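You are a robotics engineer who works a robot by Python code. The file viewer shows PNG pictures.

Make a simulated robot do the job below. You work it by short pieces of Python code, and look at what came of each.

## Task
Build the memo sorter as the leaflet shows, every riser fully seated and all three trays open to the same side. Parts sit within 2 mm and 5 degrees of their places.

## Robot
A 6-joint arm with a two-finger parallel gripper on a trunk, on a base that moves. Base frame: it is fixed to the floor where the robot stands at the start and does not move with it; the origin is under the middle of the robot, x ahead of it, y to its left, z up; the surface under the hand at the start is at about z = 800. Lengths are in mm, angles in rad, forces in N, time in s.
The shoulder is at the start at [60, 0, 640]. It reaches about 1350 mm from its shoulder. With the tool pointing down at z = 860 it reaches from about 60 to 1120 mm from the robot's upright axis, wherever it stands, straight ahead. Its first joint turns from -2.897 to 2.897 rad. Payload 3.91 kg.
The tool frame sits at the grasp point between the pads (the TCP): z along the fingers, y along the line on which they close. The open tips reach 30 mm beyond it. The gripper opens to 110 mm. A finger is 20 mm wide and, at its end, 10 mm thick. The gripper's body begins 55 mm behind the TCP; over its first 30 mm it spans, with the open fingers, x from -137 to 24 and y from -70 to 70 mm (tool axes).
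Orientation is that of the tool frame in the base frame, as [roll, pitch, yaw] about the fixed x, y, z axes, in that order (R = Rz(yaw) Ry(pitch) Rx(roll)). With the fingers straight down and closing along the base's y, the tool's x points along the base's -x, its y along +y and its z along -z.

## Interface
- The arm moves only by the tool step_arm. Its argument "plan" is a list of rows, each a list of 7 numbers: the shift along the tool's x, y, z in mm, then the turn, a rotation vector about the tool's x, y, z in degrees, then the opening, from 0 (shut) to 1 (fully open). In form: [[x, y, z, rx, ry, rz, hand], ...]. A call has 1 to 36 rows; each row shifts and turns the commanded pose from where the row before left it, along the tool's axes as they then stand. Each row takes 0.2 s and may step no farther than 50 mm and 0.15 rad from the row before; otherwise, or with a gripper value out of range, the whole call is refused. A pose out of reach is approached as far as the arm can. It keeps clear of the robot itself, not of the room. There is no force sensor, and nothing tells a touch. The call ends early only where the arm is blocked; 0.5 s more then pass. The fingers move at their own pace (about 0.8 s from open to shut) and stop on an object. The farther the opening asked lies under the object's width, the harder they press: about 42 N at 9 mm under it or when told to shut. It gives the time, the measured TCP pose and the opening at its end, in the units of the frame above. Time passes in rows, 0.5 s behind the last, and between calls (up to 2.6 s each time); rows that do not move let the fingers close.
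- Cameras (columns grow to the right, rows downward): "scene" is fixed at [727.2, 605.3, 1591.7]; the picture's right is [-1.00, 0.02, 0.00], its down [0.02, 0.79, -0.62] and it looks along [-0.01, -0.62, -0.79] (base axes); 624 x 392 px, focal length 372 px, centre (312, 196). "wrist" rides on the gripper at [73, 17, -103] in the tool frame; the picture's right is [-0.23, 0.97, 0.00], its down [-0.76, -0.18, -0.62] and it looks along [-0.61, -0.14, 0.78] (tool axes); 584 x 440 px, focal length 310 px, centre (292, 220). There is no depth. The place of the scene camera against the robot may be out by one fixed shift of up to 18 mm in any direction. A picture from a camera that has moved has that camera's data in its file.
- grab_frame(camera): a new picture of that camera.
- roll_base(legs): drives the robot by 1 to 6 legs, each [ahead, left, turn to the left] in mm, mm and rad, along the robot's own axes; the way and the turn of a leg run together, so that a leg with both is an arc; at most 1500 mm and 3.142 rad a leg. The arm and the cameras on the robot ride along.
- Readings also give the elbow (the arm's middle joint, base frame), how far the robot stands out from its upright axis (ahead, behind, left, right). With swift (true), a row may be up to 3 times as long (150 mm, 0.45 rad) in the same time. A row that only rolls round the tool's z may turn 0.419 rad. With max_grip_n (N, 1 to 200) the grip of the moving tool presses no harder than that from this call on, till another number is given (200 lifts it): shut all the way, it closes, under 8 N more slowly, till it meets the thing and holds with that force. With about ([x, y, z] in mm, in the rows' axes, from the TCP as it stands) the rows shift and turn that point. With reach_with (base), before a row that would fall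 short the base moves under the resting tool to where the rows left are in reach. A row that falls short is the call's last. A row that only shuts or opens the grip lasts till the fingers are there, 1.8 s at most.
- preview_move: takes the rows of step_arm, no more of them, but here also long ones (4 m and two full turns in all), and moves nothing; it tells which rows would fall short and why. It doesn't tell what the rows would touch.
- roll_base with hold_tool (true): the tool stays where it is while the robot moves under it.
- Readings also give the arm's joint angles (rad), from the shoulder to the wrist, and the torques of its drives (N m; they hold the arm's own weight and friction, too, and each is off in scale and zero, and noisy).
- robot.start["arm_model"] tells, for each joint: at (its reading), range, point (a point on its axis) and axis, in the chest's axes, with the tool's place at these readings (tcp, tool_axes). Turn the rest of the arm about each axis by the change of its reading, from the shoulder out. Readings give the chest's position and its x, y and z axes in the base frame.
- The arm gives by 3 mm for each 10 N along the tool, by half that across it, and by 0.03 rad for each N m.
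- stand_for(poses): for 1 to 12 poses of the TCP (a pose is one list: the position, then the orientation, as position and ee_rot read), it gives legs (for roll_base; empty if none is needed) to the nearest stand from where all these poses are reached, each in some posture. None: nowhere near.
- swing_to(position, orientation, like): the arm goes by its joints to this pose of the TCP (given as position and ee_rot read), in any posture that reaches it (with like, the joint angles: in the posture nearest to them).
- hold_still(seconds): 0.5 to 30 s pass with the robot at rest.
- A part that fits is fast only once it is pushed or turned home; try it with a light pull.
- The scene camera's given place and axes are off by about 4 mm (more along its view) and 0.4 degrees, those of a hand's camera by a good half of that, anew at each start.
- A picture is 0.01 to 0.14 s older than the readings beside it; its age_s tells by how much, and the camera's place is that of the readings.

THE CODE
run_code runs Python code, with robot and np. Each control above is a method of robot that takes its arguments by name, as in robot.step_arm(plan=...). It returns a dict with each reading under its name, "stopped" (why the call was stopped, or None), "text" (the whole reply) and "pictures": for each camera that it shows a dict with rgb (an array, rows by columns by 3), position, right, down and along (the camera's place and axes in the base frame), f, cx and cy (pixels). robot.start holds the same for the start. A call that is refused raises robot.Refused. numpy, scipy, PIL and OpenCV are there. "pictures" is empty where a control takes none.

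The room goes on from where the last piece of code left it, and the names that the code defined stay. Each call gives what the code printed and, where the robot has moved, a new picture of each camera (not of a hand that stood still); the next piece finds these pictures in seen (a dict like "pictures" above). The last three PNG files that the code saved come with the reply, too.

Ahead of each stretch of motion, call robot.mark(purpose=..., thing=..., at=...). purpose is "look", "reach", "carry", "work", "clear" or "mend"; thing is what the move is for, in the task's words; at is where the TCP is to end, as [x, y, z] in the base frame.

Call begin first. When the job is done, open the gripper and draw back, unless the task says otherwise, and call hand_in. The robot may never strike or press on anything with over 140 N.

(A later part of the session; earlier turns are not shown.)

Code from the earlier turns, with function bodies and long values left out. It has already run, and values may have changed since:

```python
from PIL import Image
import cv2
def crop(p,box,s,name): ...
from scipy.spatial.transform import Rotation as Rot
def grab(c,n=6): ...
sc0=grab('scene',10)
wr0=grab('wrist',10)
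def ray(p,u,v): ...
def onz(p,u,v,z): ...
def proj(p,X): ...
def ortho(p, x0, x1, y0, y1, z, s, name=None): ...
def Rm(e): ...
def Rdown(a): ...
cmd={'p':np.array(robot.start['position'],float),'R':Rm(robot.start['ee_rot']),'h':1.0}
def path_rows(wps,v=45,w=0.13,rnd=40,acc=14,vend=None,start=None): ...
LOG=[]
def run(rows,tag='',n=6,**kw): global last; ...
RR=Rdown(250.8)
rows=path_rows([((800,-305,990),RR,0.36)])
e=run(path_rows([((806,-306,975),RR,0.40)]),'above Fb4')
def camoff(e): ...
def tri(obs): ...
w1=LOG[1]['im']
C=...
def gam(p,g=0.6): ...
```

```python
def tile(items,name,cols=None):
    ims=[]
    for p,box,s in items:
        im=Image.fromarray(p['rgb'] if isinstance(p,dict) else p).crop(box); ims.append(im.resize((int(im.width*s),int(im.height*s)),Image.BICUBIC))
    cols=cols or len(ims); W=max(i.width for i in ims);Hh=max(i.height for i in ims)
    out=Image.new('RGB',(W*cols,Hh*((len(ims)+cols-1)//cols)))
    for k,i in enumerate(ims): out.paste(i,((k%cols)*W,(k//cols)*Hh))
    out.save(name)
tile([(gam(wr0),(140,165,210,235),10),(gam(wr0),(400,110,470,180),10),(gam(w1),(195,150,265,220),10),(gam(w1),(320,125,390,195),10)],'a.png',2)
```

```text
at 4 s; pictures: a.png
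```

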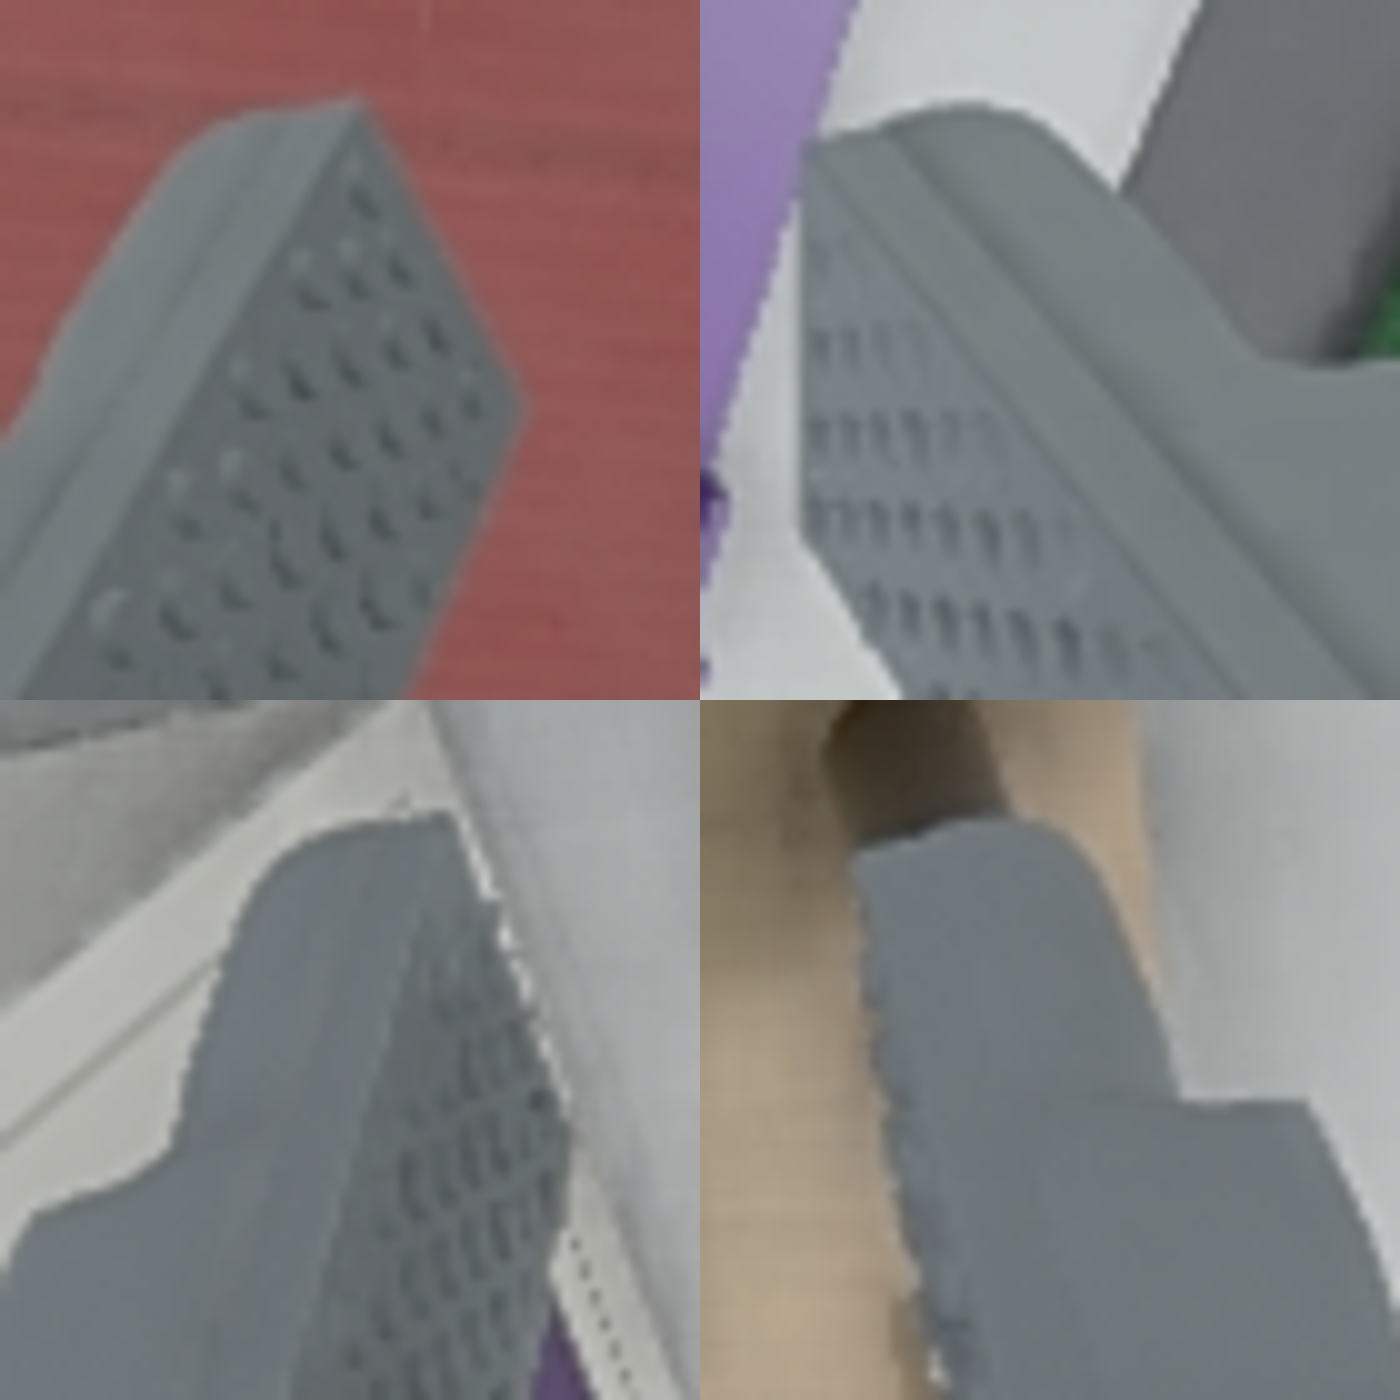

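```python
from scipy.optimize import least_squares
Cc=np.mean([camoff(e)[1] for e in LOG],0); U,_,Vt=np.linalg.svd(Cc); Cc=U@Vt  # rows right,down,along in tool
tc=np.array([71.7,17.6,-99.6])
camT=dict(position=tc,right=Cc[0],down=Cc[1],along=Cc[2],f=310.,cx=292.,cy=220.)
FO=[(109.9,-1,1,176.0,174.7),(109.9,-1,-1,192.8,205.5),(109.9,1,1,410.3,124.8),(109.9,1,-1,410.0,163.3),(44.2,-1,1,240,161),(44.2,-1,-1,252.4,193),(44.2,1,1,335.2,140.3)]
def res(x,rot=True):
    Rr=Rot.from_rotvec(x[5:8]).as_matrix()
    return np.concatenate([proj(camT,x[:3]+Rr@np.array([sx*x[3],sy*(w/2+x[4]),0]))-[u,v] for w,sy,sx,u,v in FO]+[x[5:8]/0.005*0.3])
s=least_squares(res,[0,0,30,10,0,0,0,0]);print(s.x.round(4),s.fun.round(2))
```

```text
[ 1.67500e-01  4.48600e-01  3.22069e+01  9.53950e+00  5.01300e-01
 -4.70000e-03  1.50000e-03  3.40000e-03] [ 0.1  -0.23 -0.2  -0.13 -0.09 -0.1  -0.01 -0.4   0.11 -0.14 -0.    0.69
  0.08  0.33 -0.28  0.09  0.2 ]
at 4 s; pictures: none, as the robot has not moved
```

```python
from scipy.ndimage import map_coordinates, gaussian_filter
def circ(c,r,n=48,R=None):
    t=np.linspace(0,2*np.pi,n,endpoint=False); q=np.stack([r*np.cos(t),r*np.sin(t),0*t],-1)
    return np.asarray(c)+(q if R is None else q@R.T)
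def overlay(p,curves,box,s,name=None,g=0.7,pts=None):
    im=Image.fromarray(gam(p,g)).crop(box); im=np.array(im.resize((int(im.width*s),int(im.height*s)),Image.BICUBIC))
    for c in curves:
        uv=(proj(p,c)-box[:2])*s
        for q in uv: cv2.circle(im,(int(q[0]*16-8),int(q[1]*16-8)),18,(255,40,40),-1,cv2.LINE_AA,4)
    if pts is not None:
        for q in (np.array(pts)-box[:2])*s: cv2.circle(im,(int(q[0]*16-8),int(q[1]*16-8)),18,(255,255,0),-1,cv2.LINE_AA,4)
    if name: Image.fromarray(im).save(name)
    return im
def edges(p,uv,nrm,rng=2.0,sign=0,minmag=2.5):
    """subpixel edge along normals; sign>0: brighter along the normal"""
    if '_f' not in p: p['_f']=p['rgb'].astype(float)
    ts=np.arange(-rng-1,rng+1.01,0.125)
    P=uv[:,None,:]+ts[None,:,None]*nrm[:,None,:]-0.5
    I=np.stack([map_coordinates(p['_f'][...,c],[P[...,1],P[...,0]],order=1,mode='nearest') for c in range(3)],-1)
    from scipy.ndimage import gaussian_filter1d
    G=gaussian_filter1d(I,4,axis=1,order=1,mode='nearest')*8
    M=np.linalg.norm(G,axis=-1)/1.732
    if sign: M=M*(np.sign(G.sum(-1))==sign)
    M=M[:,8:-8];t=ts[8:-8];k=M.argmax(1);mag=M.max(1)
    ok=(k>0)&(k<len(t)-1)&(mag>minmag)&(uv[:,0]>2)&(uv[:,0]<2*p['cx']-2)&(uv[:,1]>2)&(uv[:,1]<2*p['cy']-2)
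    return uv+t[k][:,None]*nrm,ok,mag
def fitcurves(model,x0,rngs=(3,2,1.5,1.2),prior=None,verbose=True):
    """model(x)-> list of (pic, pts3d, tangent3d, sign)"""
    x=np.array(x0,float)
    for rg in rngs:
        T=[]
        for p,X,Tn,sg in model(x):
            uv=proj(p,X);t=proj(p,X+0.01*Tn)-uv;t/=np.linalg.norm(t,axis=1)[:,None];n=np.stack([-t[:,1],t[:,0]],1)
            q,ok,mag=edges(p,uv,n,rg,sg);T.append((q,n,ok))
        def f(x):
            r=[(((proj(m[0],m[1])-q)*n).sum(1))[ok] for m,(q,n,ok) in zip(model(x),T)]
            if prior: r.append(prior(x))
            return np.concatenate(r)
        s=least_squares(f,x,loss='soft_l1',f_scale=0.25);x=s.x
    if verbose: print('fit',x.round(2),'n',len(s.fun),'mad',np.median(abs(s.fun)).round(2))
    return x,T
def arc(c,r,a0=0,a1=360,n=40,R=None):
    t=np.radians(np.linspace(a0,a1,n,endpoint=(a1-a0)<360))
    q=np.stack([np.cos(t),np.sin(t),0*t],-1);d=np.stack([-np.sin(t),np.cos(t),0*t],-1)
    if R is not None: q=q@R.T;d=d@R.T
    return np.asarray(c)+r*q,d
def sil(p,a,b,r,n=16):
    a=np.array(a,float);b=np.array(b,float);ax=(b-a)/np.linalg.norm(b-a)
    d=p['position']-a;d-=ax*(d@ax);D=np.linalg.norm(d);d/=D;s=np.cross(ax,d);c=r/D
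    t=np.linspace(0,1,n)[:,None]
    return [(p,a+t*(b-a)+r*(c*d+k*np.sqrt(1-c*c)*s),np.tile(ax*k,(n,1)),0) for k in(1,-1)]
def az(p,c): d=p['position']-np.asarray(c); return np.degrees(np.arctan2(d[1],d[0]))
def rismodel(p,x,y,z0,z1,r,top=True):
    a=az(p,(x,y,z0))
    m=sil(p,(x,y,z0+2),(x,y,z1-2),r)+[(p,*arc((x,y,z0),r,a-75,a+75,16),0)]
    if top: m+=[(p,*arc((x,y,z1),r,a-140,a+140,30),0)]
    return m
B=onz(w1,285.6,94.4,813.8);print(B)
x,T=fitcurves(lambda x:rismodel(w1,x[0],x[1],813.8,x[2],x[3]),[B[0],B[1],874,6.5])
ms=rismodel(w1,x[0],x[1],813.8,x[2],x[3])
B=onz(w1,334.5,82.5,813.8);print(B)
x2,T=fitcurves(lambda x:rismodel(w1,x[0],x[1],813.8,x[2],x[3],False)+[(w1,*arc((x[0],x[1],x[2]),x[3],az(w1,B)+90,az(w1,B)+270,20),0)],[B[0],B[1],849,6.5])
ms+=rismodel(w1,x2[0],x2[1],813.8,x2[2],x2[3])
overlay(w1,[m[1] for m in ms],(260,60,360,140),12,'a.png');
```

```text
[ 811.88083989 -305.95381304  813.8       ]
fit [ 812.04 -305.74  873.28    6.96] n 70 mad 0.18
[ 773.9227716  -292.53408846  813.8       ]
fit [ 774.44 -291.98  847.38    7.28] n 67 mad 0.08
at 4 s; pictures: a.png
```

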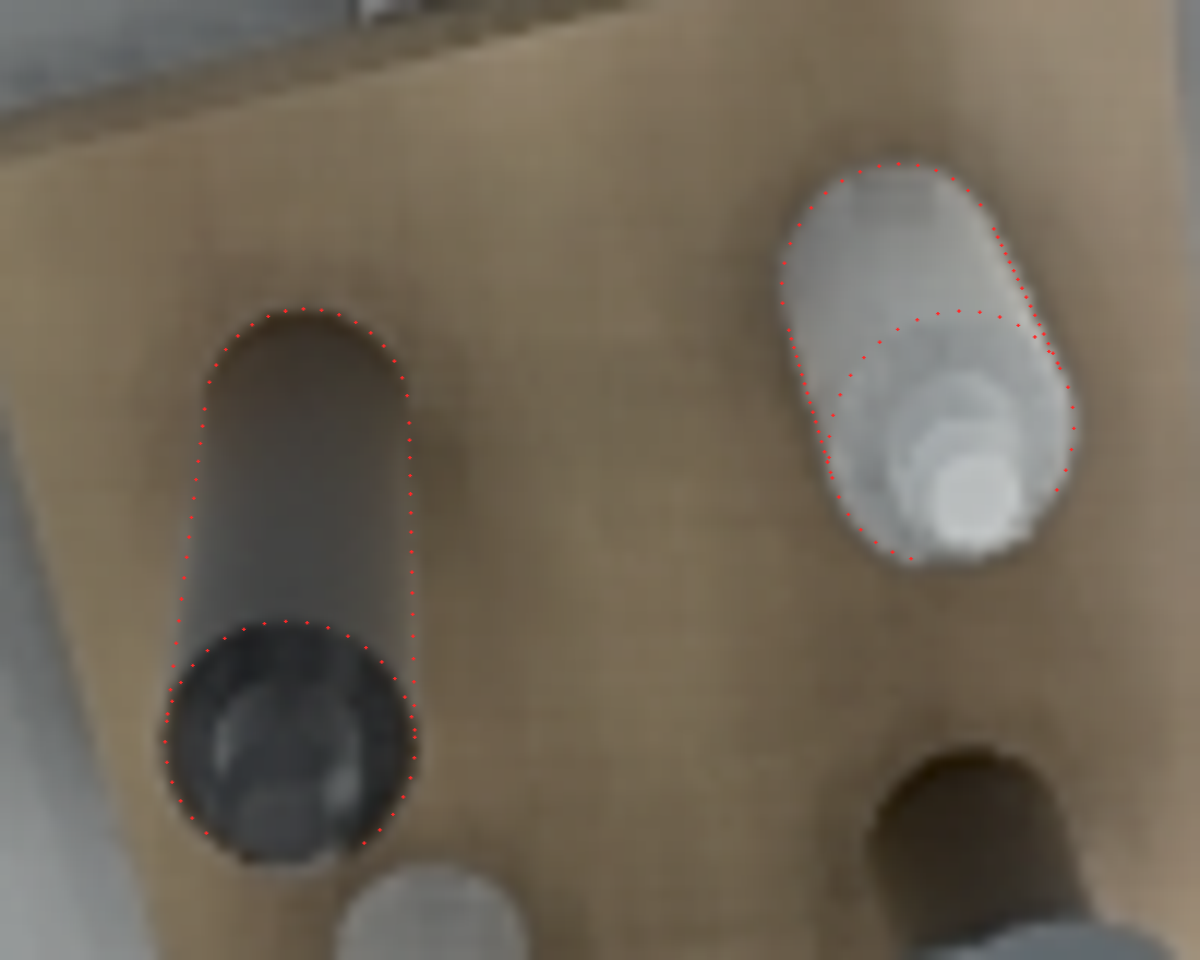

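```python
def camtcp(e):
    p=e['im'];R=np.array([p['right'],p['down'],p['along']]).T@Cc
    U,_,Vt=np.linalg.svd(R);R=U@Vt
    return p['position']-R@tc,R
def rep(e):
    p,R=camtcp(e);print('  camTCP',p.round(2),'-cmd',(p-e['cp']).round(2),'rot',np.degrees(Rot.from_matrix(R@e['cR'].T).as_rotvec()).round(2))
for e in LOG: rep(e)
robot.mark(purpose='reach',thing='first black riser',at=[812,-305.7,883])
e=run(path_rows([((812,-305.5,935),RR,0.27),((812,-305.5,882.5),RR,0.27)],v=30,acc=10),'at Fb4');rep(e)
crop(gam(e['im']),(170,20,450,280),4.5,'a.png')
```

```text
camTCP [ 533.67 -260.01 1079.9 ] -cmd [ 0.17 -0.31 -0.3 ] rot [0.07 0.03 0.01]
  camTCP [ 805.92 -306.98  976.43] -cmd [-0.08 -0.98  1.43] rot [ 0.08 -0.06 -0.19]
2 at Fb4 t 5.8 stop None pos [ 812.3 -305.3  882.4] err [ 0.3  0.2 -0.1] rot err deg [ 0.1   0.12 -0.29] w 29.8 tq [  0.15 -44.54   0.51 -21.16   0.29   0.1   -0.08]
  camTCP [ 812.2  -305.31  884.41] -cmd [0.2  0.19 1.91] rot [ 0.18  0.12 -0.2 ]
at 6 s; pictures: scene, wrist, a.png
```

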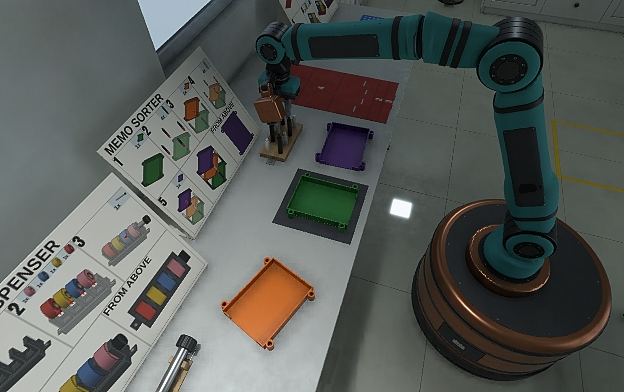

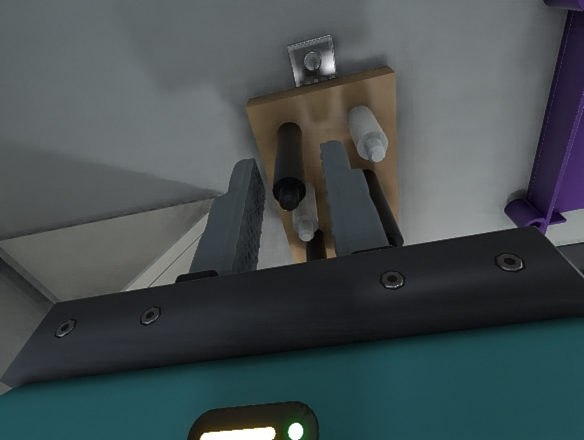

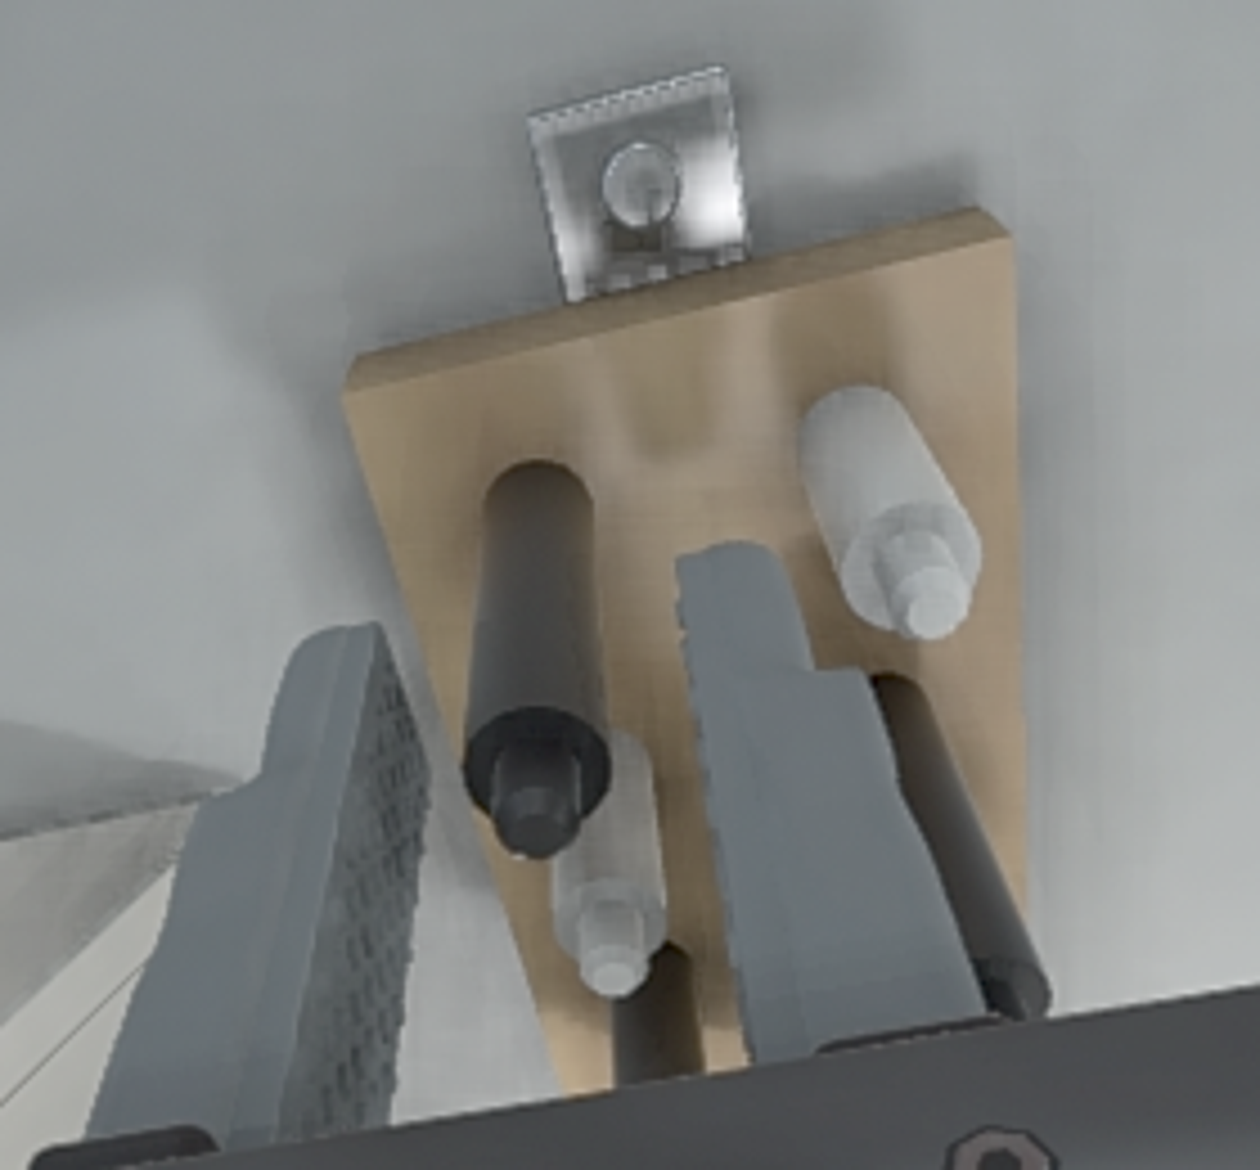

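```python
w2=LOG[2]['im']
x,T=fitcurves(lambda x:rismodel(w2,x[0],x[1],x[3],x[3]+x[2],x[4]),[812,-305.7,59.5,813.8,7],prior=lambda x:[(x[4]-7)*100])
x,T=fitcurves(lambda x:rismodel(w2,x[0],x[1],813.8,813.8+x[2],x[3]),[812,-305.7,59.5,7])
p,R=camtcp(LOG[2]);print('riser in tool',R.T@(np.array([x[0],x[1],813.8])-p),R.T@(np.array([x[0],x[1],813.8+x[2]])-p))
C2={'screw':(170+642/4.5,20+184/4.5),'rackNR':(170+1014/4.5,20+238/4.5),'rackFR':(170+342/4.5,20+394/4.5),'Np4':(170+932/4.5,20+617/4.5)}
for k,v in C2.items():
    X,r=tri([(wr0,*C[k][0]),(w1,*C[k][1]),(w2,*v)]);print(k,X.round(1),r)
    X,r=tri([(w1,*C[k][1]),(w2,*v)]);print('   ',X.round(1),r)
for i in range(3):
    g=robot.grab_frame(camera='wrist'); print({k:v for k,v in g.items() if k!='pictures' and k!='rgb'}, g['pictures']['wrist']['position'] if 'pictures' in g else '')
M=robot.start['arm_model']
def fk(q,chest=np.array(robot.start['chest position']),ax=np.array(robot.start['chest axes'])):
    p=np.array(M['tcp'],float);R=np.array(M['tool_axes']).T
    for j in range(6,-1,-1):
        a=np.array(M['axis'][j],float)
        if not a.any(): continue
        Q=Rot.from_rotvec(a/np.linalg.norm(a)*(q[j]-M['at'][j])).as_matrix();c=np.array(M['point'][j]);p=c+Q@(p-c);R=Q@R
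    return chest+ax.T@p
for e in LOG: print(fk(e['q'])-e['cp'])
print(last['text'])
```

```text
fit [ 811.67 -306.84   59.47  814.49    7.  ] n 78 mad 0.18
fit [ 811.83 -306.6    59.72    7.03] n 77 mad 0.18
riser in tool [ 1.49620573 -0.28795855 70.60170466] [ 1.36480714 -0.10783643 10.8850687 ]
screw [ 782.1 -330.1  802.7] [[0.2, 0.02], [0.02, -0.77], [-0.07, 0.27]]
    [ 782.6 -328.6  795.4] [[0.22, -0.25], [-0.28, 0.26]]
rackNR [ 749.1 -305.3  814.5] [[0.55, 0.18], [0.49, -1.42], [-0.62, -0.02]]
    [ 749.4 -305.2  815.7] [[0.38, -0.78], [-0.56, 1.04]]
rackFR [ 823.5 -331.6  812.7] [[0.19, 0.04], [-0.61, -0.57], [0.84, 0.02]]
    [ 823.8 -331.4  812. ] [[-0.6, -0.27], [0.89, 0.3]]
Np4 [ 774.2 -293.5  859.3] [[0.56, 0.31], [0.24, -0.78], [-0.13, -1.15]]
    [ 774.4 -293.5  860.3] [[0.12, -0.13], [-0.13, 0.14]]
{'stopped': None, 'text': 'taken', 'taken': ''} [ 772.  -367.4  983.9]
{'stopped': None, 'text': 'taken', 'taken': ''} [ 772.  -367.4  983.9]
{'stopped': None, 'text': 'taken', 'taken': ''} [ 772.  -367.4  983.9]
[-2.81391341  1.07149754  1.32893135]
[-5.00979603  1.41269874  4.9706921 ]
[-4.1538352   2.44803968  6.41107017]
time_s: 5.8
position: [812.3, -305.3, 882.4]
ee_rot: [3.139, 0.001, -1.911]
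grip_width: 29.8
joint angles: [0.386, 0.382, 0.0, 1.419, 0.002, 1.339, -1.618]
joint torques: [0.15, -44.54, 0.51, -21.16, 0.29, 0.1, -0.08]
elbow: [305.9, -98.3, 1173.7]
joints allow a turn about the tool's z of: [4.538, -1.396]
robot x, y, heading: [0.3, 1.2, 0.004]
stands out: [880.0, 305.0, 305.0, 395.0]
chest position: [63.1, -1.8, 639.4]
chest axes: [[1.0, 0.0, -0.0045], [0.0, 1.0, 0.0014], [0.0045, -0.0014, 1.0]]
at 6 s; pictures: none, as the robot has not moved
```

```python
gNR=onz(wr0,503.3,86.5,822.5);gFL=onz(wr0,542,199.5,822.5);print(gNR,gFL,np.linalg.norm(gNR-gFL))
sh={'FL':(200+363/4,90+487/4),'FR':(200+429/4,90+338/4),'NL':(200+568/4,90+543/4),'NR':(200+621/4,90+385/4)}
sg={k:onz(sc0,*v,822.5) for k,v in sh.items()}
d=(gNR-sg['NR']+gFL-sg['FL'])/2;print(d,gNR-sg['NR'])
G={k:v+d for k,v in sg.items()};print(G)
print(onz(w1,456,236,822.5))
robot.mark(purpose='reach',thing='first black riser',at=[812,-305.5,882.5])
e=run([[0,0,0,0,0,0,0]],'grip Fb4');rep(e)
tgt=G['FR']+[0,0,82+18]
robot.mark(purpose='carry',thing='first black riser',at=[float(v) for v in G['FR']+[0,0,70.6]])
p0=cmd['p'].copy()
e=run(path_rows([((p0[0],p0[1],985),None,0),((tgt[0],tgt[1],985),None,0),(tgt,None,0)],rnd=[30,50]),'hover GFR');rep(e)
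crop(gam(e['im']),(0,0,584,300),2.6,'a.png')
crop(gam(e['im']),(230,70,350,230),8,'b.png')
```

```text
[608.88136772 -38.84166212 822.5       ] [781.99523021  41.55273273 822.5       ] 190.87081523771357
[11.06812597 -9.91989383  0.        ] [10.34798243 -9.74507749  0.        ]
{'FL': array([781.27508666,  41.72754908, 822.5       ]), 'FR': array([737.80980528, -83.53840942, 822.5       ]), 'NL': array([653.96314074,  86.84694637, 822.5       ]), 'NR': array([609.60151126, -39.01647846, 822.5       ])}
[736.06281163 -82.76976359 822.5       ]
3 grip Fb4 t 6.4 stop None pos [ 812.3 -305.2  882.7] err [0.3 0.3 0.2] rot err deg [ 0.25  0.19 -0.29] w 12.9 tq [  0.26 -44.67   0.17 -21.58   0.25   0.18  -0.08]
  camTCP [ 812.21 -305.21  884.73] -cmd [0.21 0.29 2.23] rot [ 0.24  0.17 -0.2 ]
4 hover GFR t 9.1 stop None pos [737.1 -81.8 923.2] err [-0.71  1.74  0.7 ] rot err deg [ 0.14  0.23 -0.29] w 12.9 tq [  0.19 -33.35   0.44 -21.34   0.3    0.05  -0.1 ]
  camTCP [736.89 -82.53 923.33] -cmd [-0.92  1.    0.83] rot [ 0.24  0.19 -0.1 ]
at 9 s; pictures: scene, wrist, a.png, b.png
```

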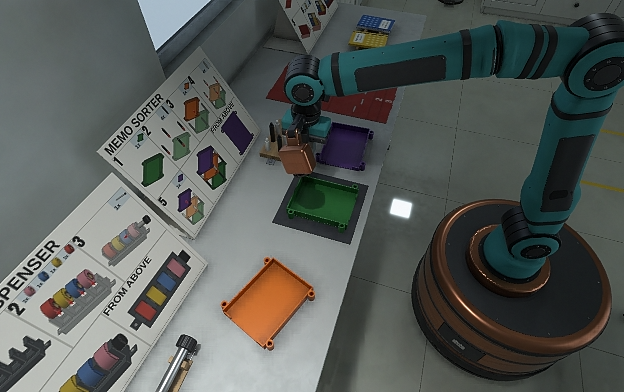

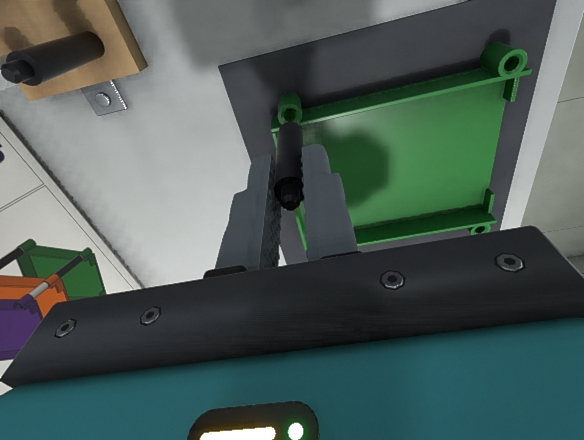

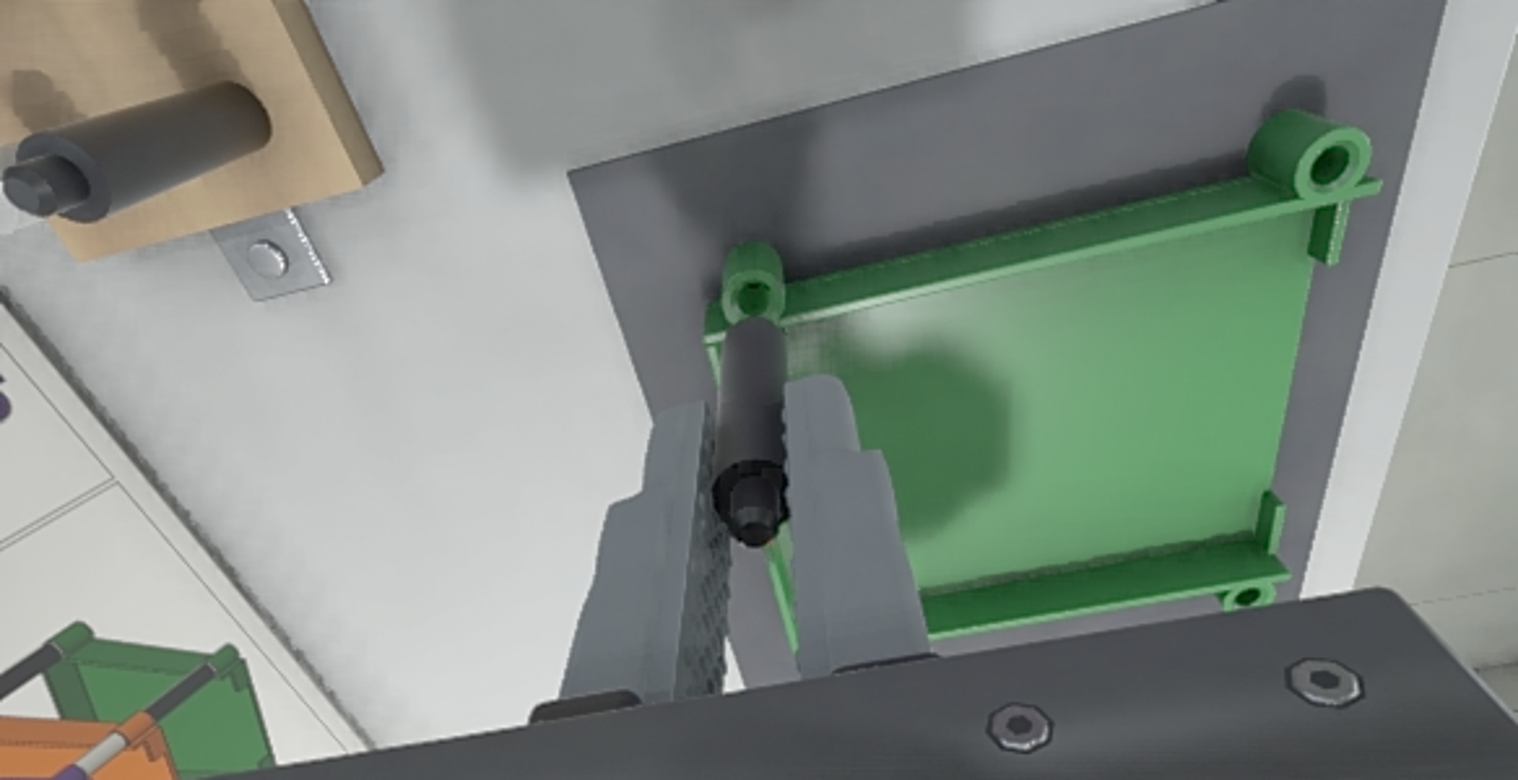

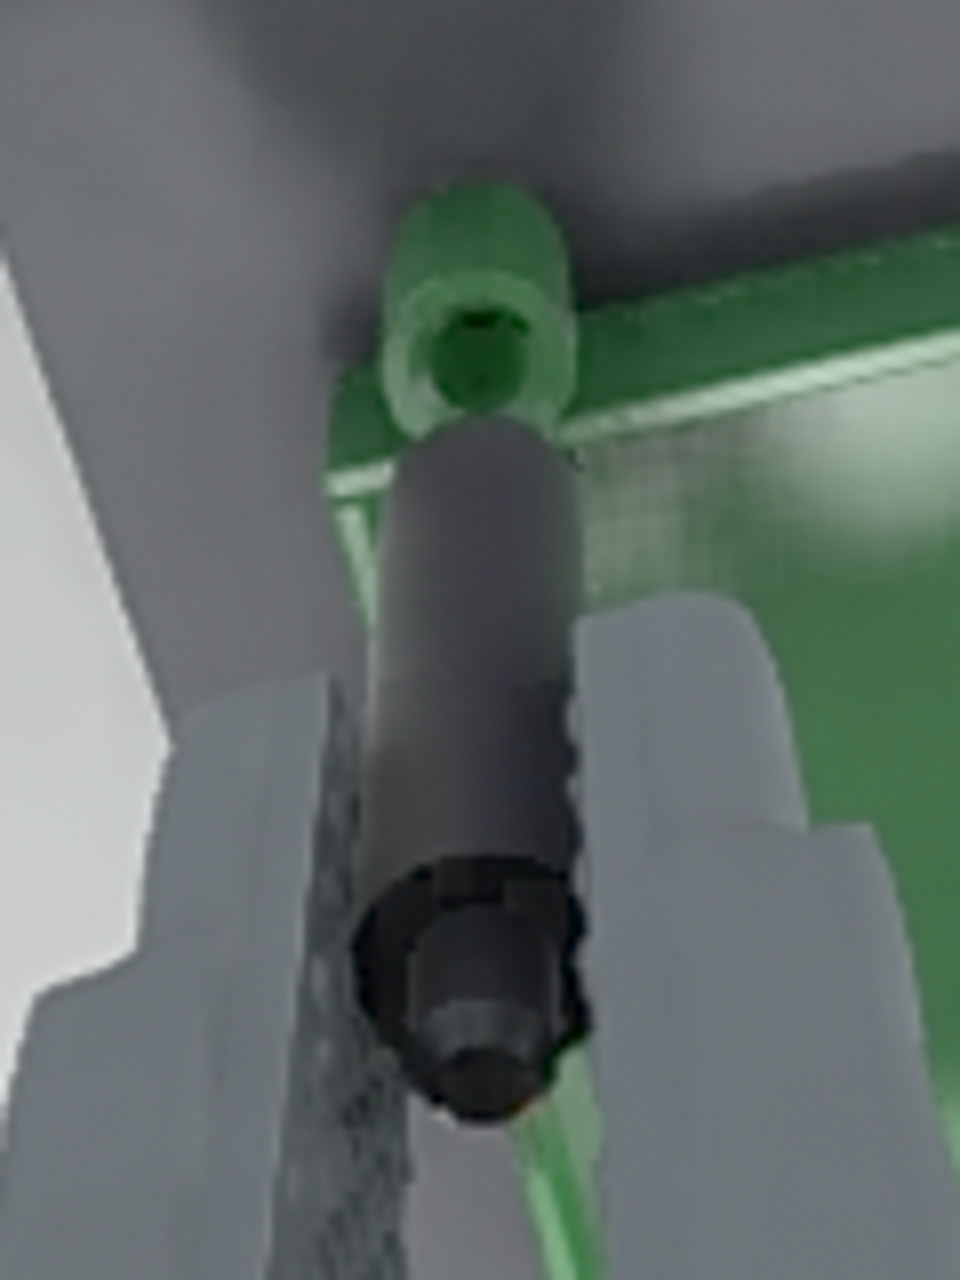

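```python
w4=LOG[4]['im']
X,r=tri([(wr0,503.3,86.5),(w4,512.3,61.9)]);print(X,r)
for z in (821,822,823,824): print(z,onz(w4,290.1,115,z).round(2),onz(w4,512.3,61.9,z).round(2),onz(w4,480.4,230,z).round(2))
def inhand(e,L=60,x0=(1.4,-0.2,10.9),show=None):
    p=dict(camT,rgb=e['im']['rgb'])
    def mod(x):
        a=np.array([x[0],x[1],x[2]]);b=np.array([x[3],x[4],x[2]+L]);A=az(p,a)
        ax=b-a
        m=[(p,*arc(a,7,A-100,A+60,30),0),(p,*arc(b,7,A-70,A+70,20),0)]
        k=(34-x[2])/L
        m+=sil(p,a+ax*k,b-ax*0.03,7)
        m+=sil(p,a-[0,0,1.5],a-[0,0,7],4,6)
        return m
    x,T=fitcurves(mod,[x0[0],x0[1],x0[2],x0[0],x0[1]],prior=lambda x:np.array([(x[2]-x0[2])*1,(x[3]-x[0])*2,(x[4]-x[1])*1]))
    if show: overlay(p,[m[1] for m in mod(x)],(250,100,330,220),9,show)
    return x
ih=inhand(LOG[4],show='a.png'); inhand(LOG[3]); inhand(LOG[2])
crop(gam(w4),(470,30,545,110),12,'b.png')
```

```text
[608.77984501 -39.20529767 822.65946936] [[-0.3, 0.04], [0.18, 0.42]]
821 [736.44 -83.2  821.  ] [608.11 -38.6  821.  ] [652.73  88.84 821.  ]
822 [736.25 -83.5  822.  ] [608.55 -39.13 822.  ] [652.95  87.68 822.  ]
823 [736.05 -83.81 823.  ] [608.99 -39.65 823.  ] [653.17  86.53 823.  ]
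824 [735.85 -84.11 824.  ] [609.43 -40.18 824.  ] [653.39  85.37 824.  ]
fit [ 1.58  0.45 10.71  1.62  0.02] n 77 mad 0.19
fit [ 1.3   0.37 11.19  1.31  0.1 ] n 85 mad 0.19
fit [ 1.33 -0.16 11.07  1.34 -0.32] n 96 mad 0.19
at 9 s; pictures: a.png, b.png
```

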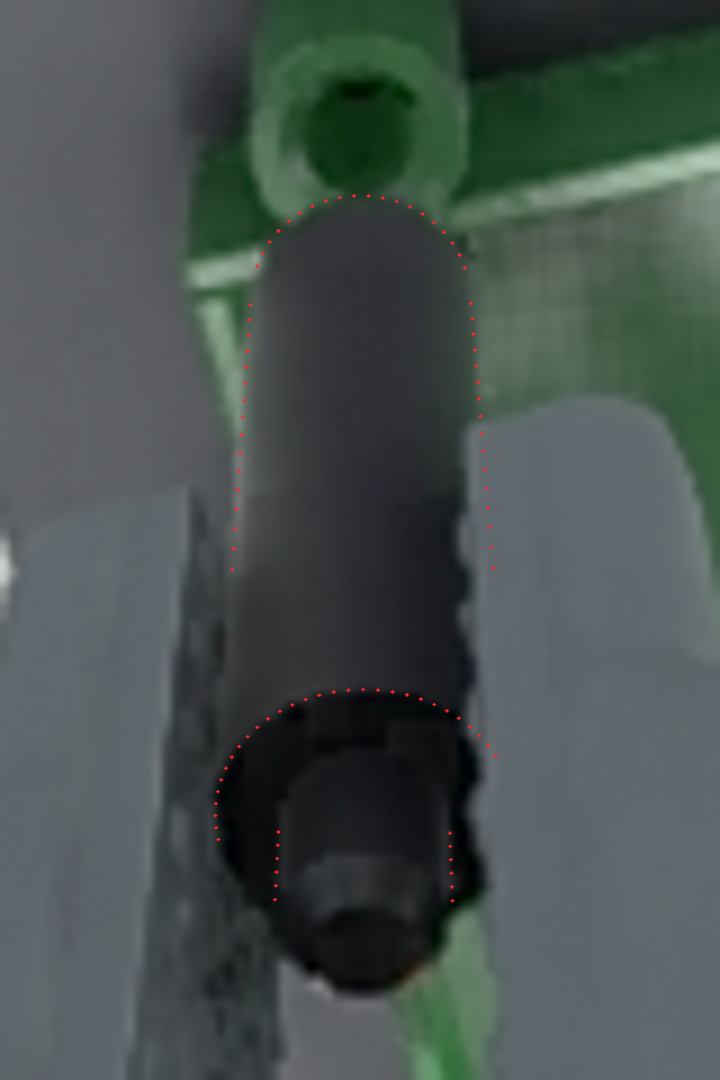

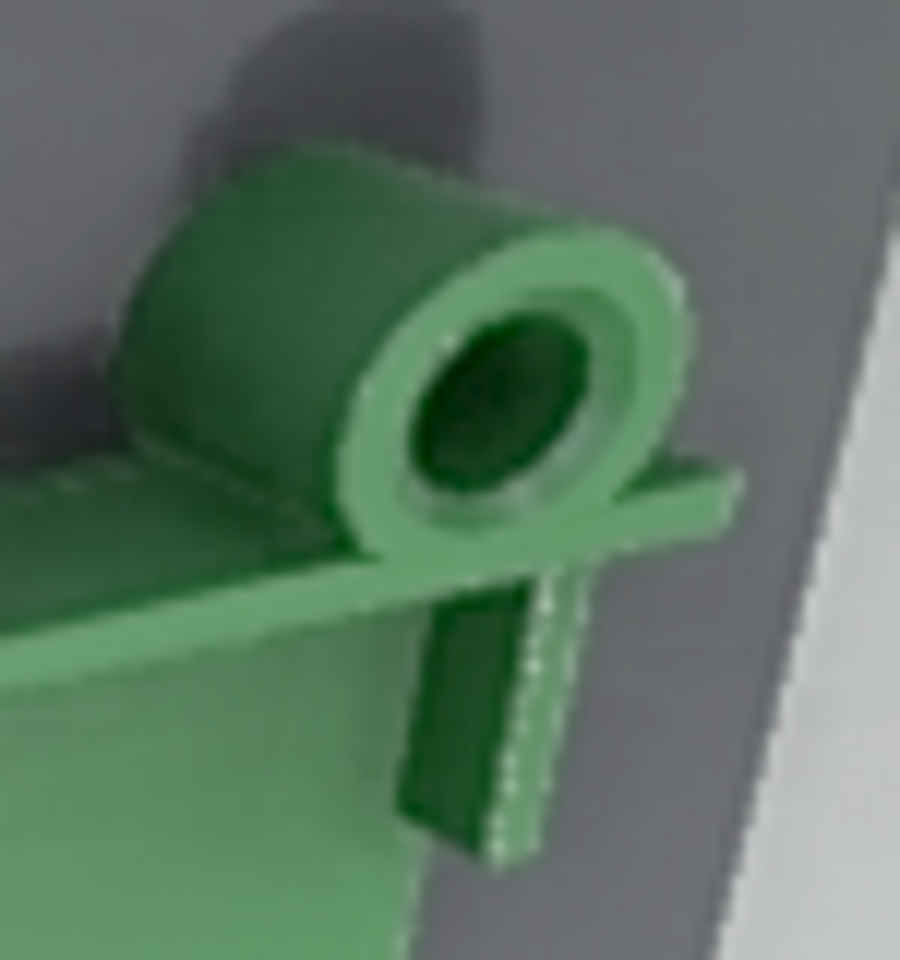

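```python
def Rz(a): return Rot.from_euler('z',a,degrees=True).as_matrix()
SG={'FR':(1,-1),'FL':(1,1),'NR':(-1,-1),'NL':(-1,1)}
def holes(c,R,a,b): return {k:np.asarray(c)+R@np.array([sx*a,sy*b,0]) for k,(sx,sy) in SG.items()}
def bossm(p,c,R,sy,ro=8,ri=4.3,dz=1.5,Hh=22,parts='oisb'):
    d=R.T@(p['position']-c);A=np.degrees(np.arctan2(d[1],d[0]));m=[]
    o=90*sy;up=R[:,2]
    if 'o' in parts: m.append((p,*arc(c,ro,o-125,o+125,30,R),0))
    if 'i' in parts: m.append((p,*arc(c-up*dz,ri,A+70,A+290,20,R),0))
    if 'I' in parts: m.append((p,*arc(c-up*dz,ri,0,360,24,R),0))
    if 's' in parts: m+=sil(p,c-up*(Hh-1),c-up*1,ro,8)
    if 'b' in parts: m.append((p,*arc(c-up*Hh,ro,A-70,A+70,12,R),0))
    return m
def shift(p,d):
    if '_f' not in p: p['_f']=p['rgb'].astype(float)
    return dict(p,position=p['position']+d)
def gm(x):
    R=Rz(x[3]);Hs=holes(x[:3],R,x[4],x[5]);kw=dict(ro=x[6],ri=x[7],dz=x[8],Hh=x[9])
    p0=shift(wr0,x[10:13])
    return (bossm(w4,Hs['FR'],R,-1,parts='osb',**kw)+bossm(w4,Hs['NR'],R,-1,parts='oIsb',**kw)+bossm(w4,Hs['NL'],R,1,parts='I',**kw)
      +bossm(p0,Hs['NR'],R,-1,parts='oIb',**kw)+bossm(p0,Hs['FL'],R,1,parts='oi',**kw))
xg,T=fitcurves(gm,[694.7,1.7,822.5,-19.2,67.5,66.5,8,4.3,1.5,22,0,0,0],prior=lambda x:x[10:13]/0.7*0.5)
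ms=gm(xg)
a=overlay(w4,[m[1] for m in ms if m[0] is w4],(265,80,325,140),10);b=overlay(w4,[m[1] for m in ms if m[0] is w4],(475,30,535,90),10);c=overlay(w4,[m[1] for m in ms if m[0] is w4],(450,200,510,260),10)
d=overlay(wr0,[m[1] for m in ms if m[0] is not w4],(470,55,530,115),10)
Image.fromarray(np.vstack([np.hstack([a,b]),np.hstack([c,d])])).save('a.png')
G=holes(xg[:3],Rz(xg[3]),xg[4],xg[5]);print(G)
p,R=camtcp(LOG[4]);tip=p+R@np.array([ih[3],ih[4],ih[2]+60]);print(tip,G['FR']-tip)
```

```text
fit [ 6.9485e+02  2.6200e+00  8.2172e+02 -1.9500e+01  6.8100e+01  6.6690e+01
  7.9700e+00  4.0900e+00  1.1200e+00  2.3530e+01 -9.7000e-01  5.8000e-01
 -6.7000e-01] n 259 mad 0.18
{'FR': array([736.78220696, -82.97268145, 821.72076718]), 'FL': array([781.30099413,  42.75471367, 821.72076718]), 'NR': array([608.39601307, -37.51244077, 821.72076718]), 'NL': array([652.91480025,  88.21495435, 821.72076718])}
[736.09775821 -83.76096071 852.61399045] [  0.68444874   0.78827926 -30.89322328]
at 9 s; pictures: a.png
```

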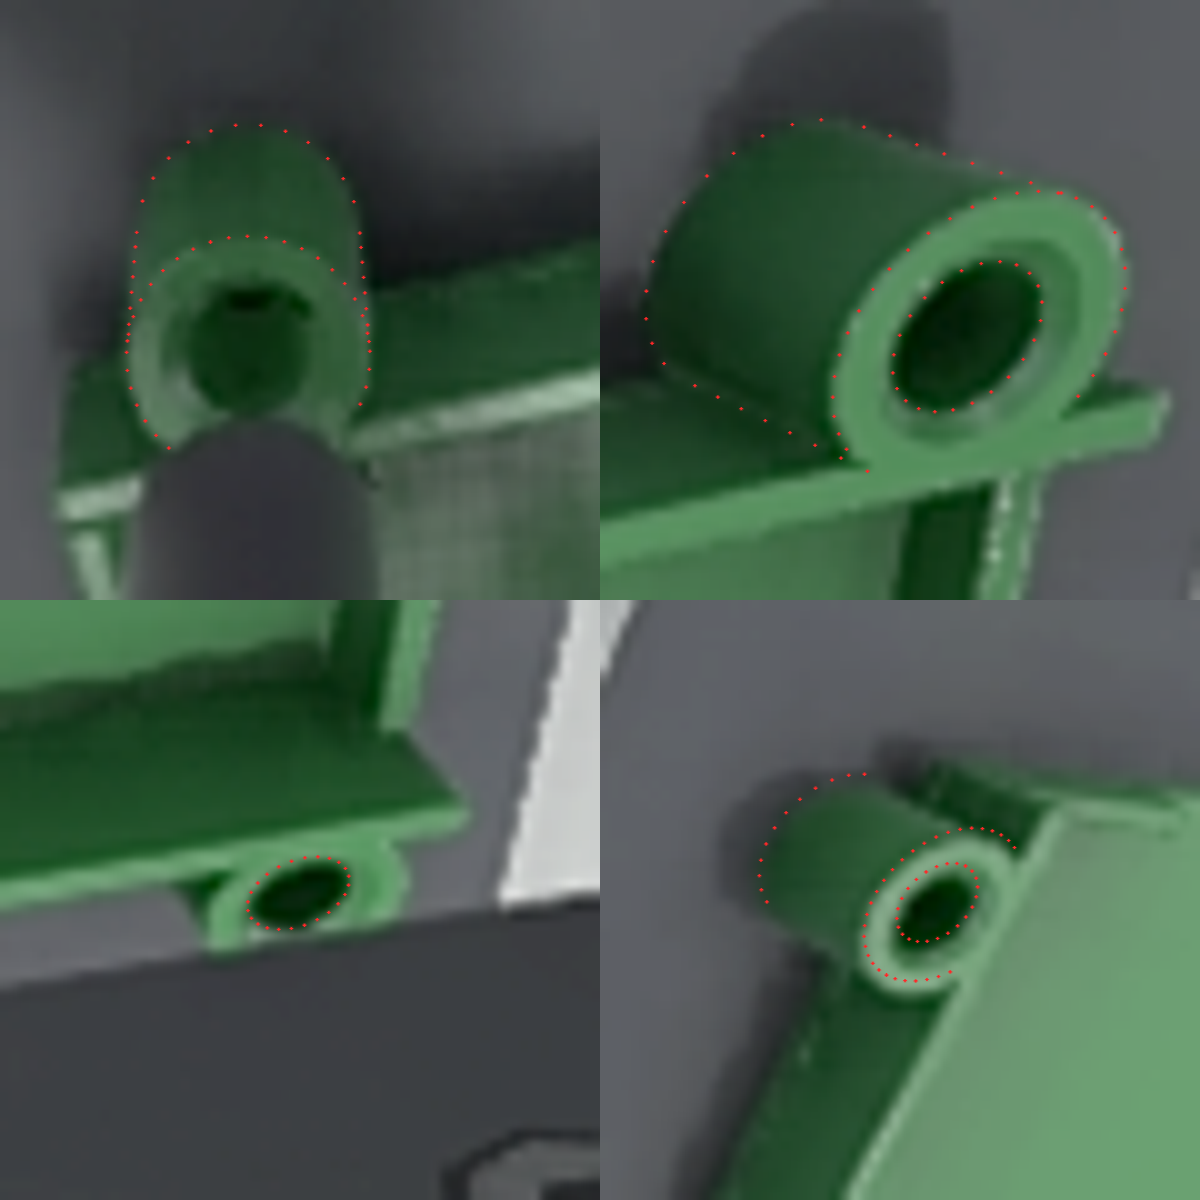

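```python
xg,T=fitcurves(gm,[694.7,2.0,822.5,-19.4,67.8,66.5,8,4.1,1.2,24,0,0,0],rngs=(1.5,1.5,1.2),prior=lambda x:x[10:13]/0.7*0.5)
G=holes(xg[:3],Rz(xg[3]),xg[4],xg[5]);print(G,G['FR']-tip)
d=np.array([0.55,0.6,-30.5])
p0=cmd['p'].copy()
robot.mark(purpose='work',thing='first black riser',at=[float(v) for v in p0+d])
e=run(path_rows([(p0+[d[0],d[1],-12],None,0),(p0+d+[0,0,-4],None,0)],v=7,acc=4,rnd=3)+[[0]*7],'press GFR');rep(e)
print(inhand(e))
crop(gam(e['im']),(230,70,350,230),6,'b.png')
```

```text
fit [ 6.9484e+02  2.5800e+00  8.2174e+02 -1.9500e+01  6.8090e+01  6.6670e+01
  7.9600e+00  4.0900e+00  1.1100e+00  2.3550e+01 -9.6000e-01  5.7000e-01
 -6.7000e-01] n 257 mad 0.17
{'FR': array([736.77133588, -82.99626711, 821.73923651]), 'FL': array([781.28615608,  42.69134486, 821.73923651]), 'NR': array([608.40295188, -37.53199706, 821.73923651]), 'NL': array([652.91777208,  88.15561491, 821.73923651])} [  0.67357767   0.76469359 -30.87475394]
5 press GFR t 10.5 stop None pos [739.2 -82.1 893.1] err [0.84 0.84 5.1 ] rot err deg [ 0.25  0.19 -0.29] w 12.9 tq [-2.100e-01 -2.828e+01  2.800e-01 -1.839e+01  8.000e-02 -3.600e-01
 -1.000e-02]
  camTCP [739.72 -82.87 894.56] -cmd [1.36 0.07 6.56] rot [ 0.22  0.11 -0.11]
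fit [ 1.92  0.47 10.09  2.23  0.33] n 80 mad 0.27
[ 1.91742372  0.4717747  10.08732705  2.23141599  0.32701009]
at 11 s; pictures: scene, wrist, b.png
```

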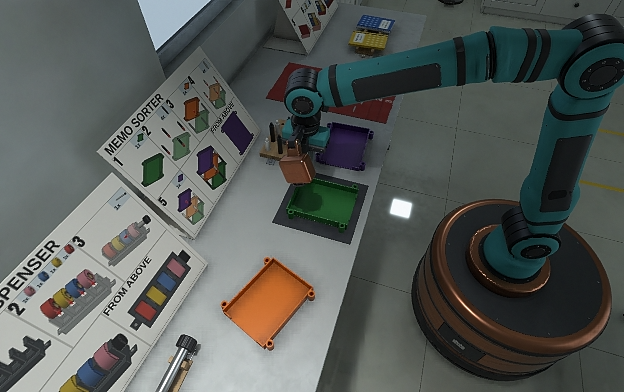

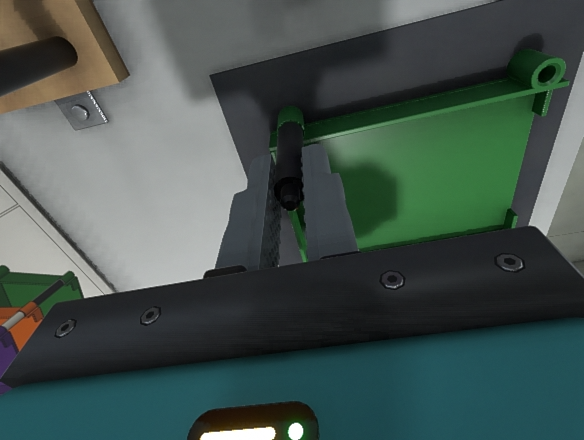

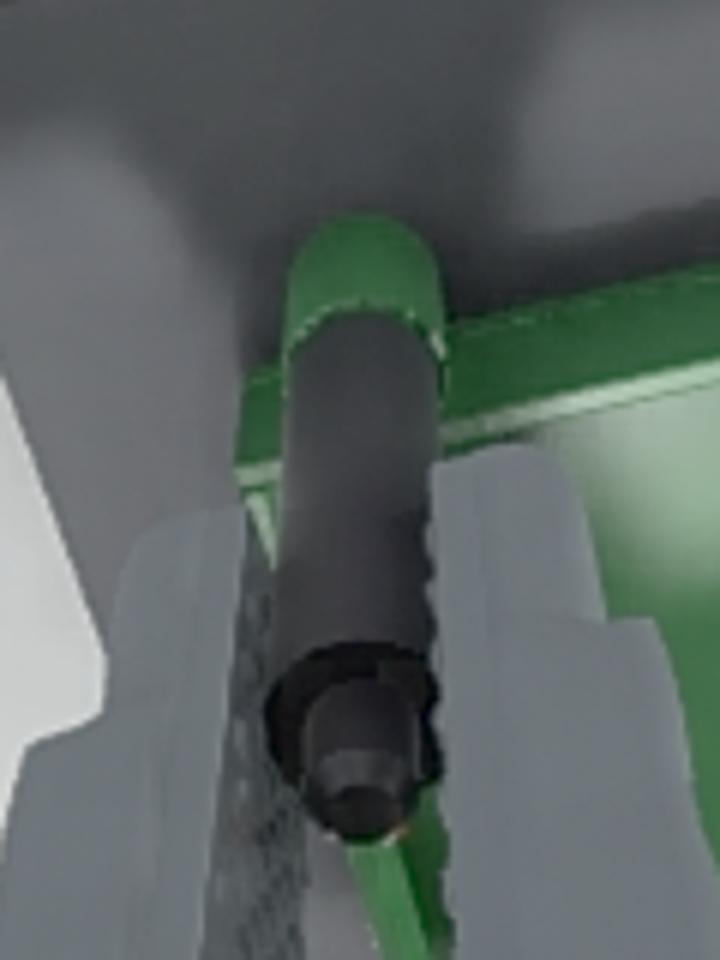

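```python
robot.mark(purpose='work',thing='first black riser',at=[float(v) for v in cmd['p']+[0,0,4]])
e=run([[0,0,2.5,0,0,0,0],[0,0,2.5,0,0,0,0],[0]*7],'press2 GFR');rep(e)
print(inhand(e))
tile([(gam(LOG[5]['im']),(265,95,315,145),12),(gam(e['im']),(265,95,315,145),12),(gam(LOG[5]['im']),(505,40,570,105),9),(gam(e['im']),(505,40,570,105),9)],'a.png',2)
```

```text
6 press2 GFR t 11.2 stop None pos [739.  -82.  893.1] err [ 0.64  0.94 10.1 ] rot err deg [ 0.19  0.03 -0.29] w 12.9 tq [  0.22 -20.21   0.37 -10.42   0.12  -0.04  -0.06]
  camTCP [738.26 -82.4  895.25] -cmd [-0.1   0.53 12.25] rot [ 0.18  0.06 -0.05]
fit [2.05 0.48 9.85 2.33 0.45] n 84 mad 0.26
[2.04908434 0.47553259 9.84678179 2.33452237 0.45208859]
at 11 s; pictures: scene, wrist, a.png
```

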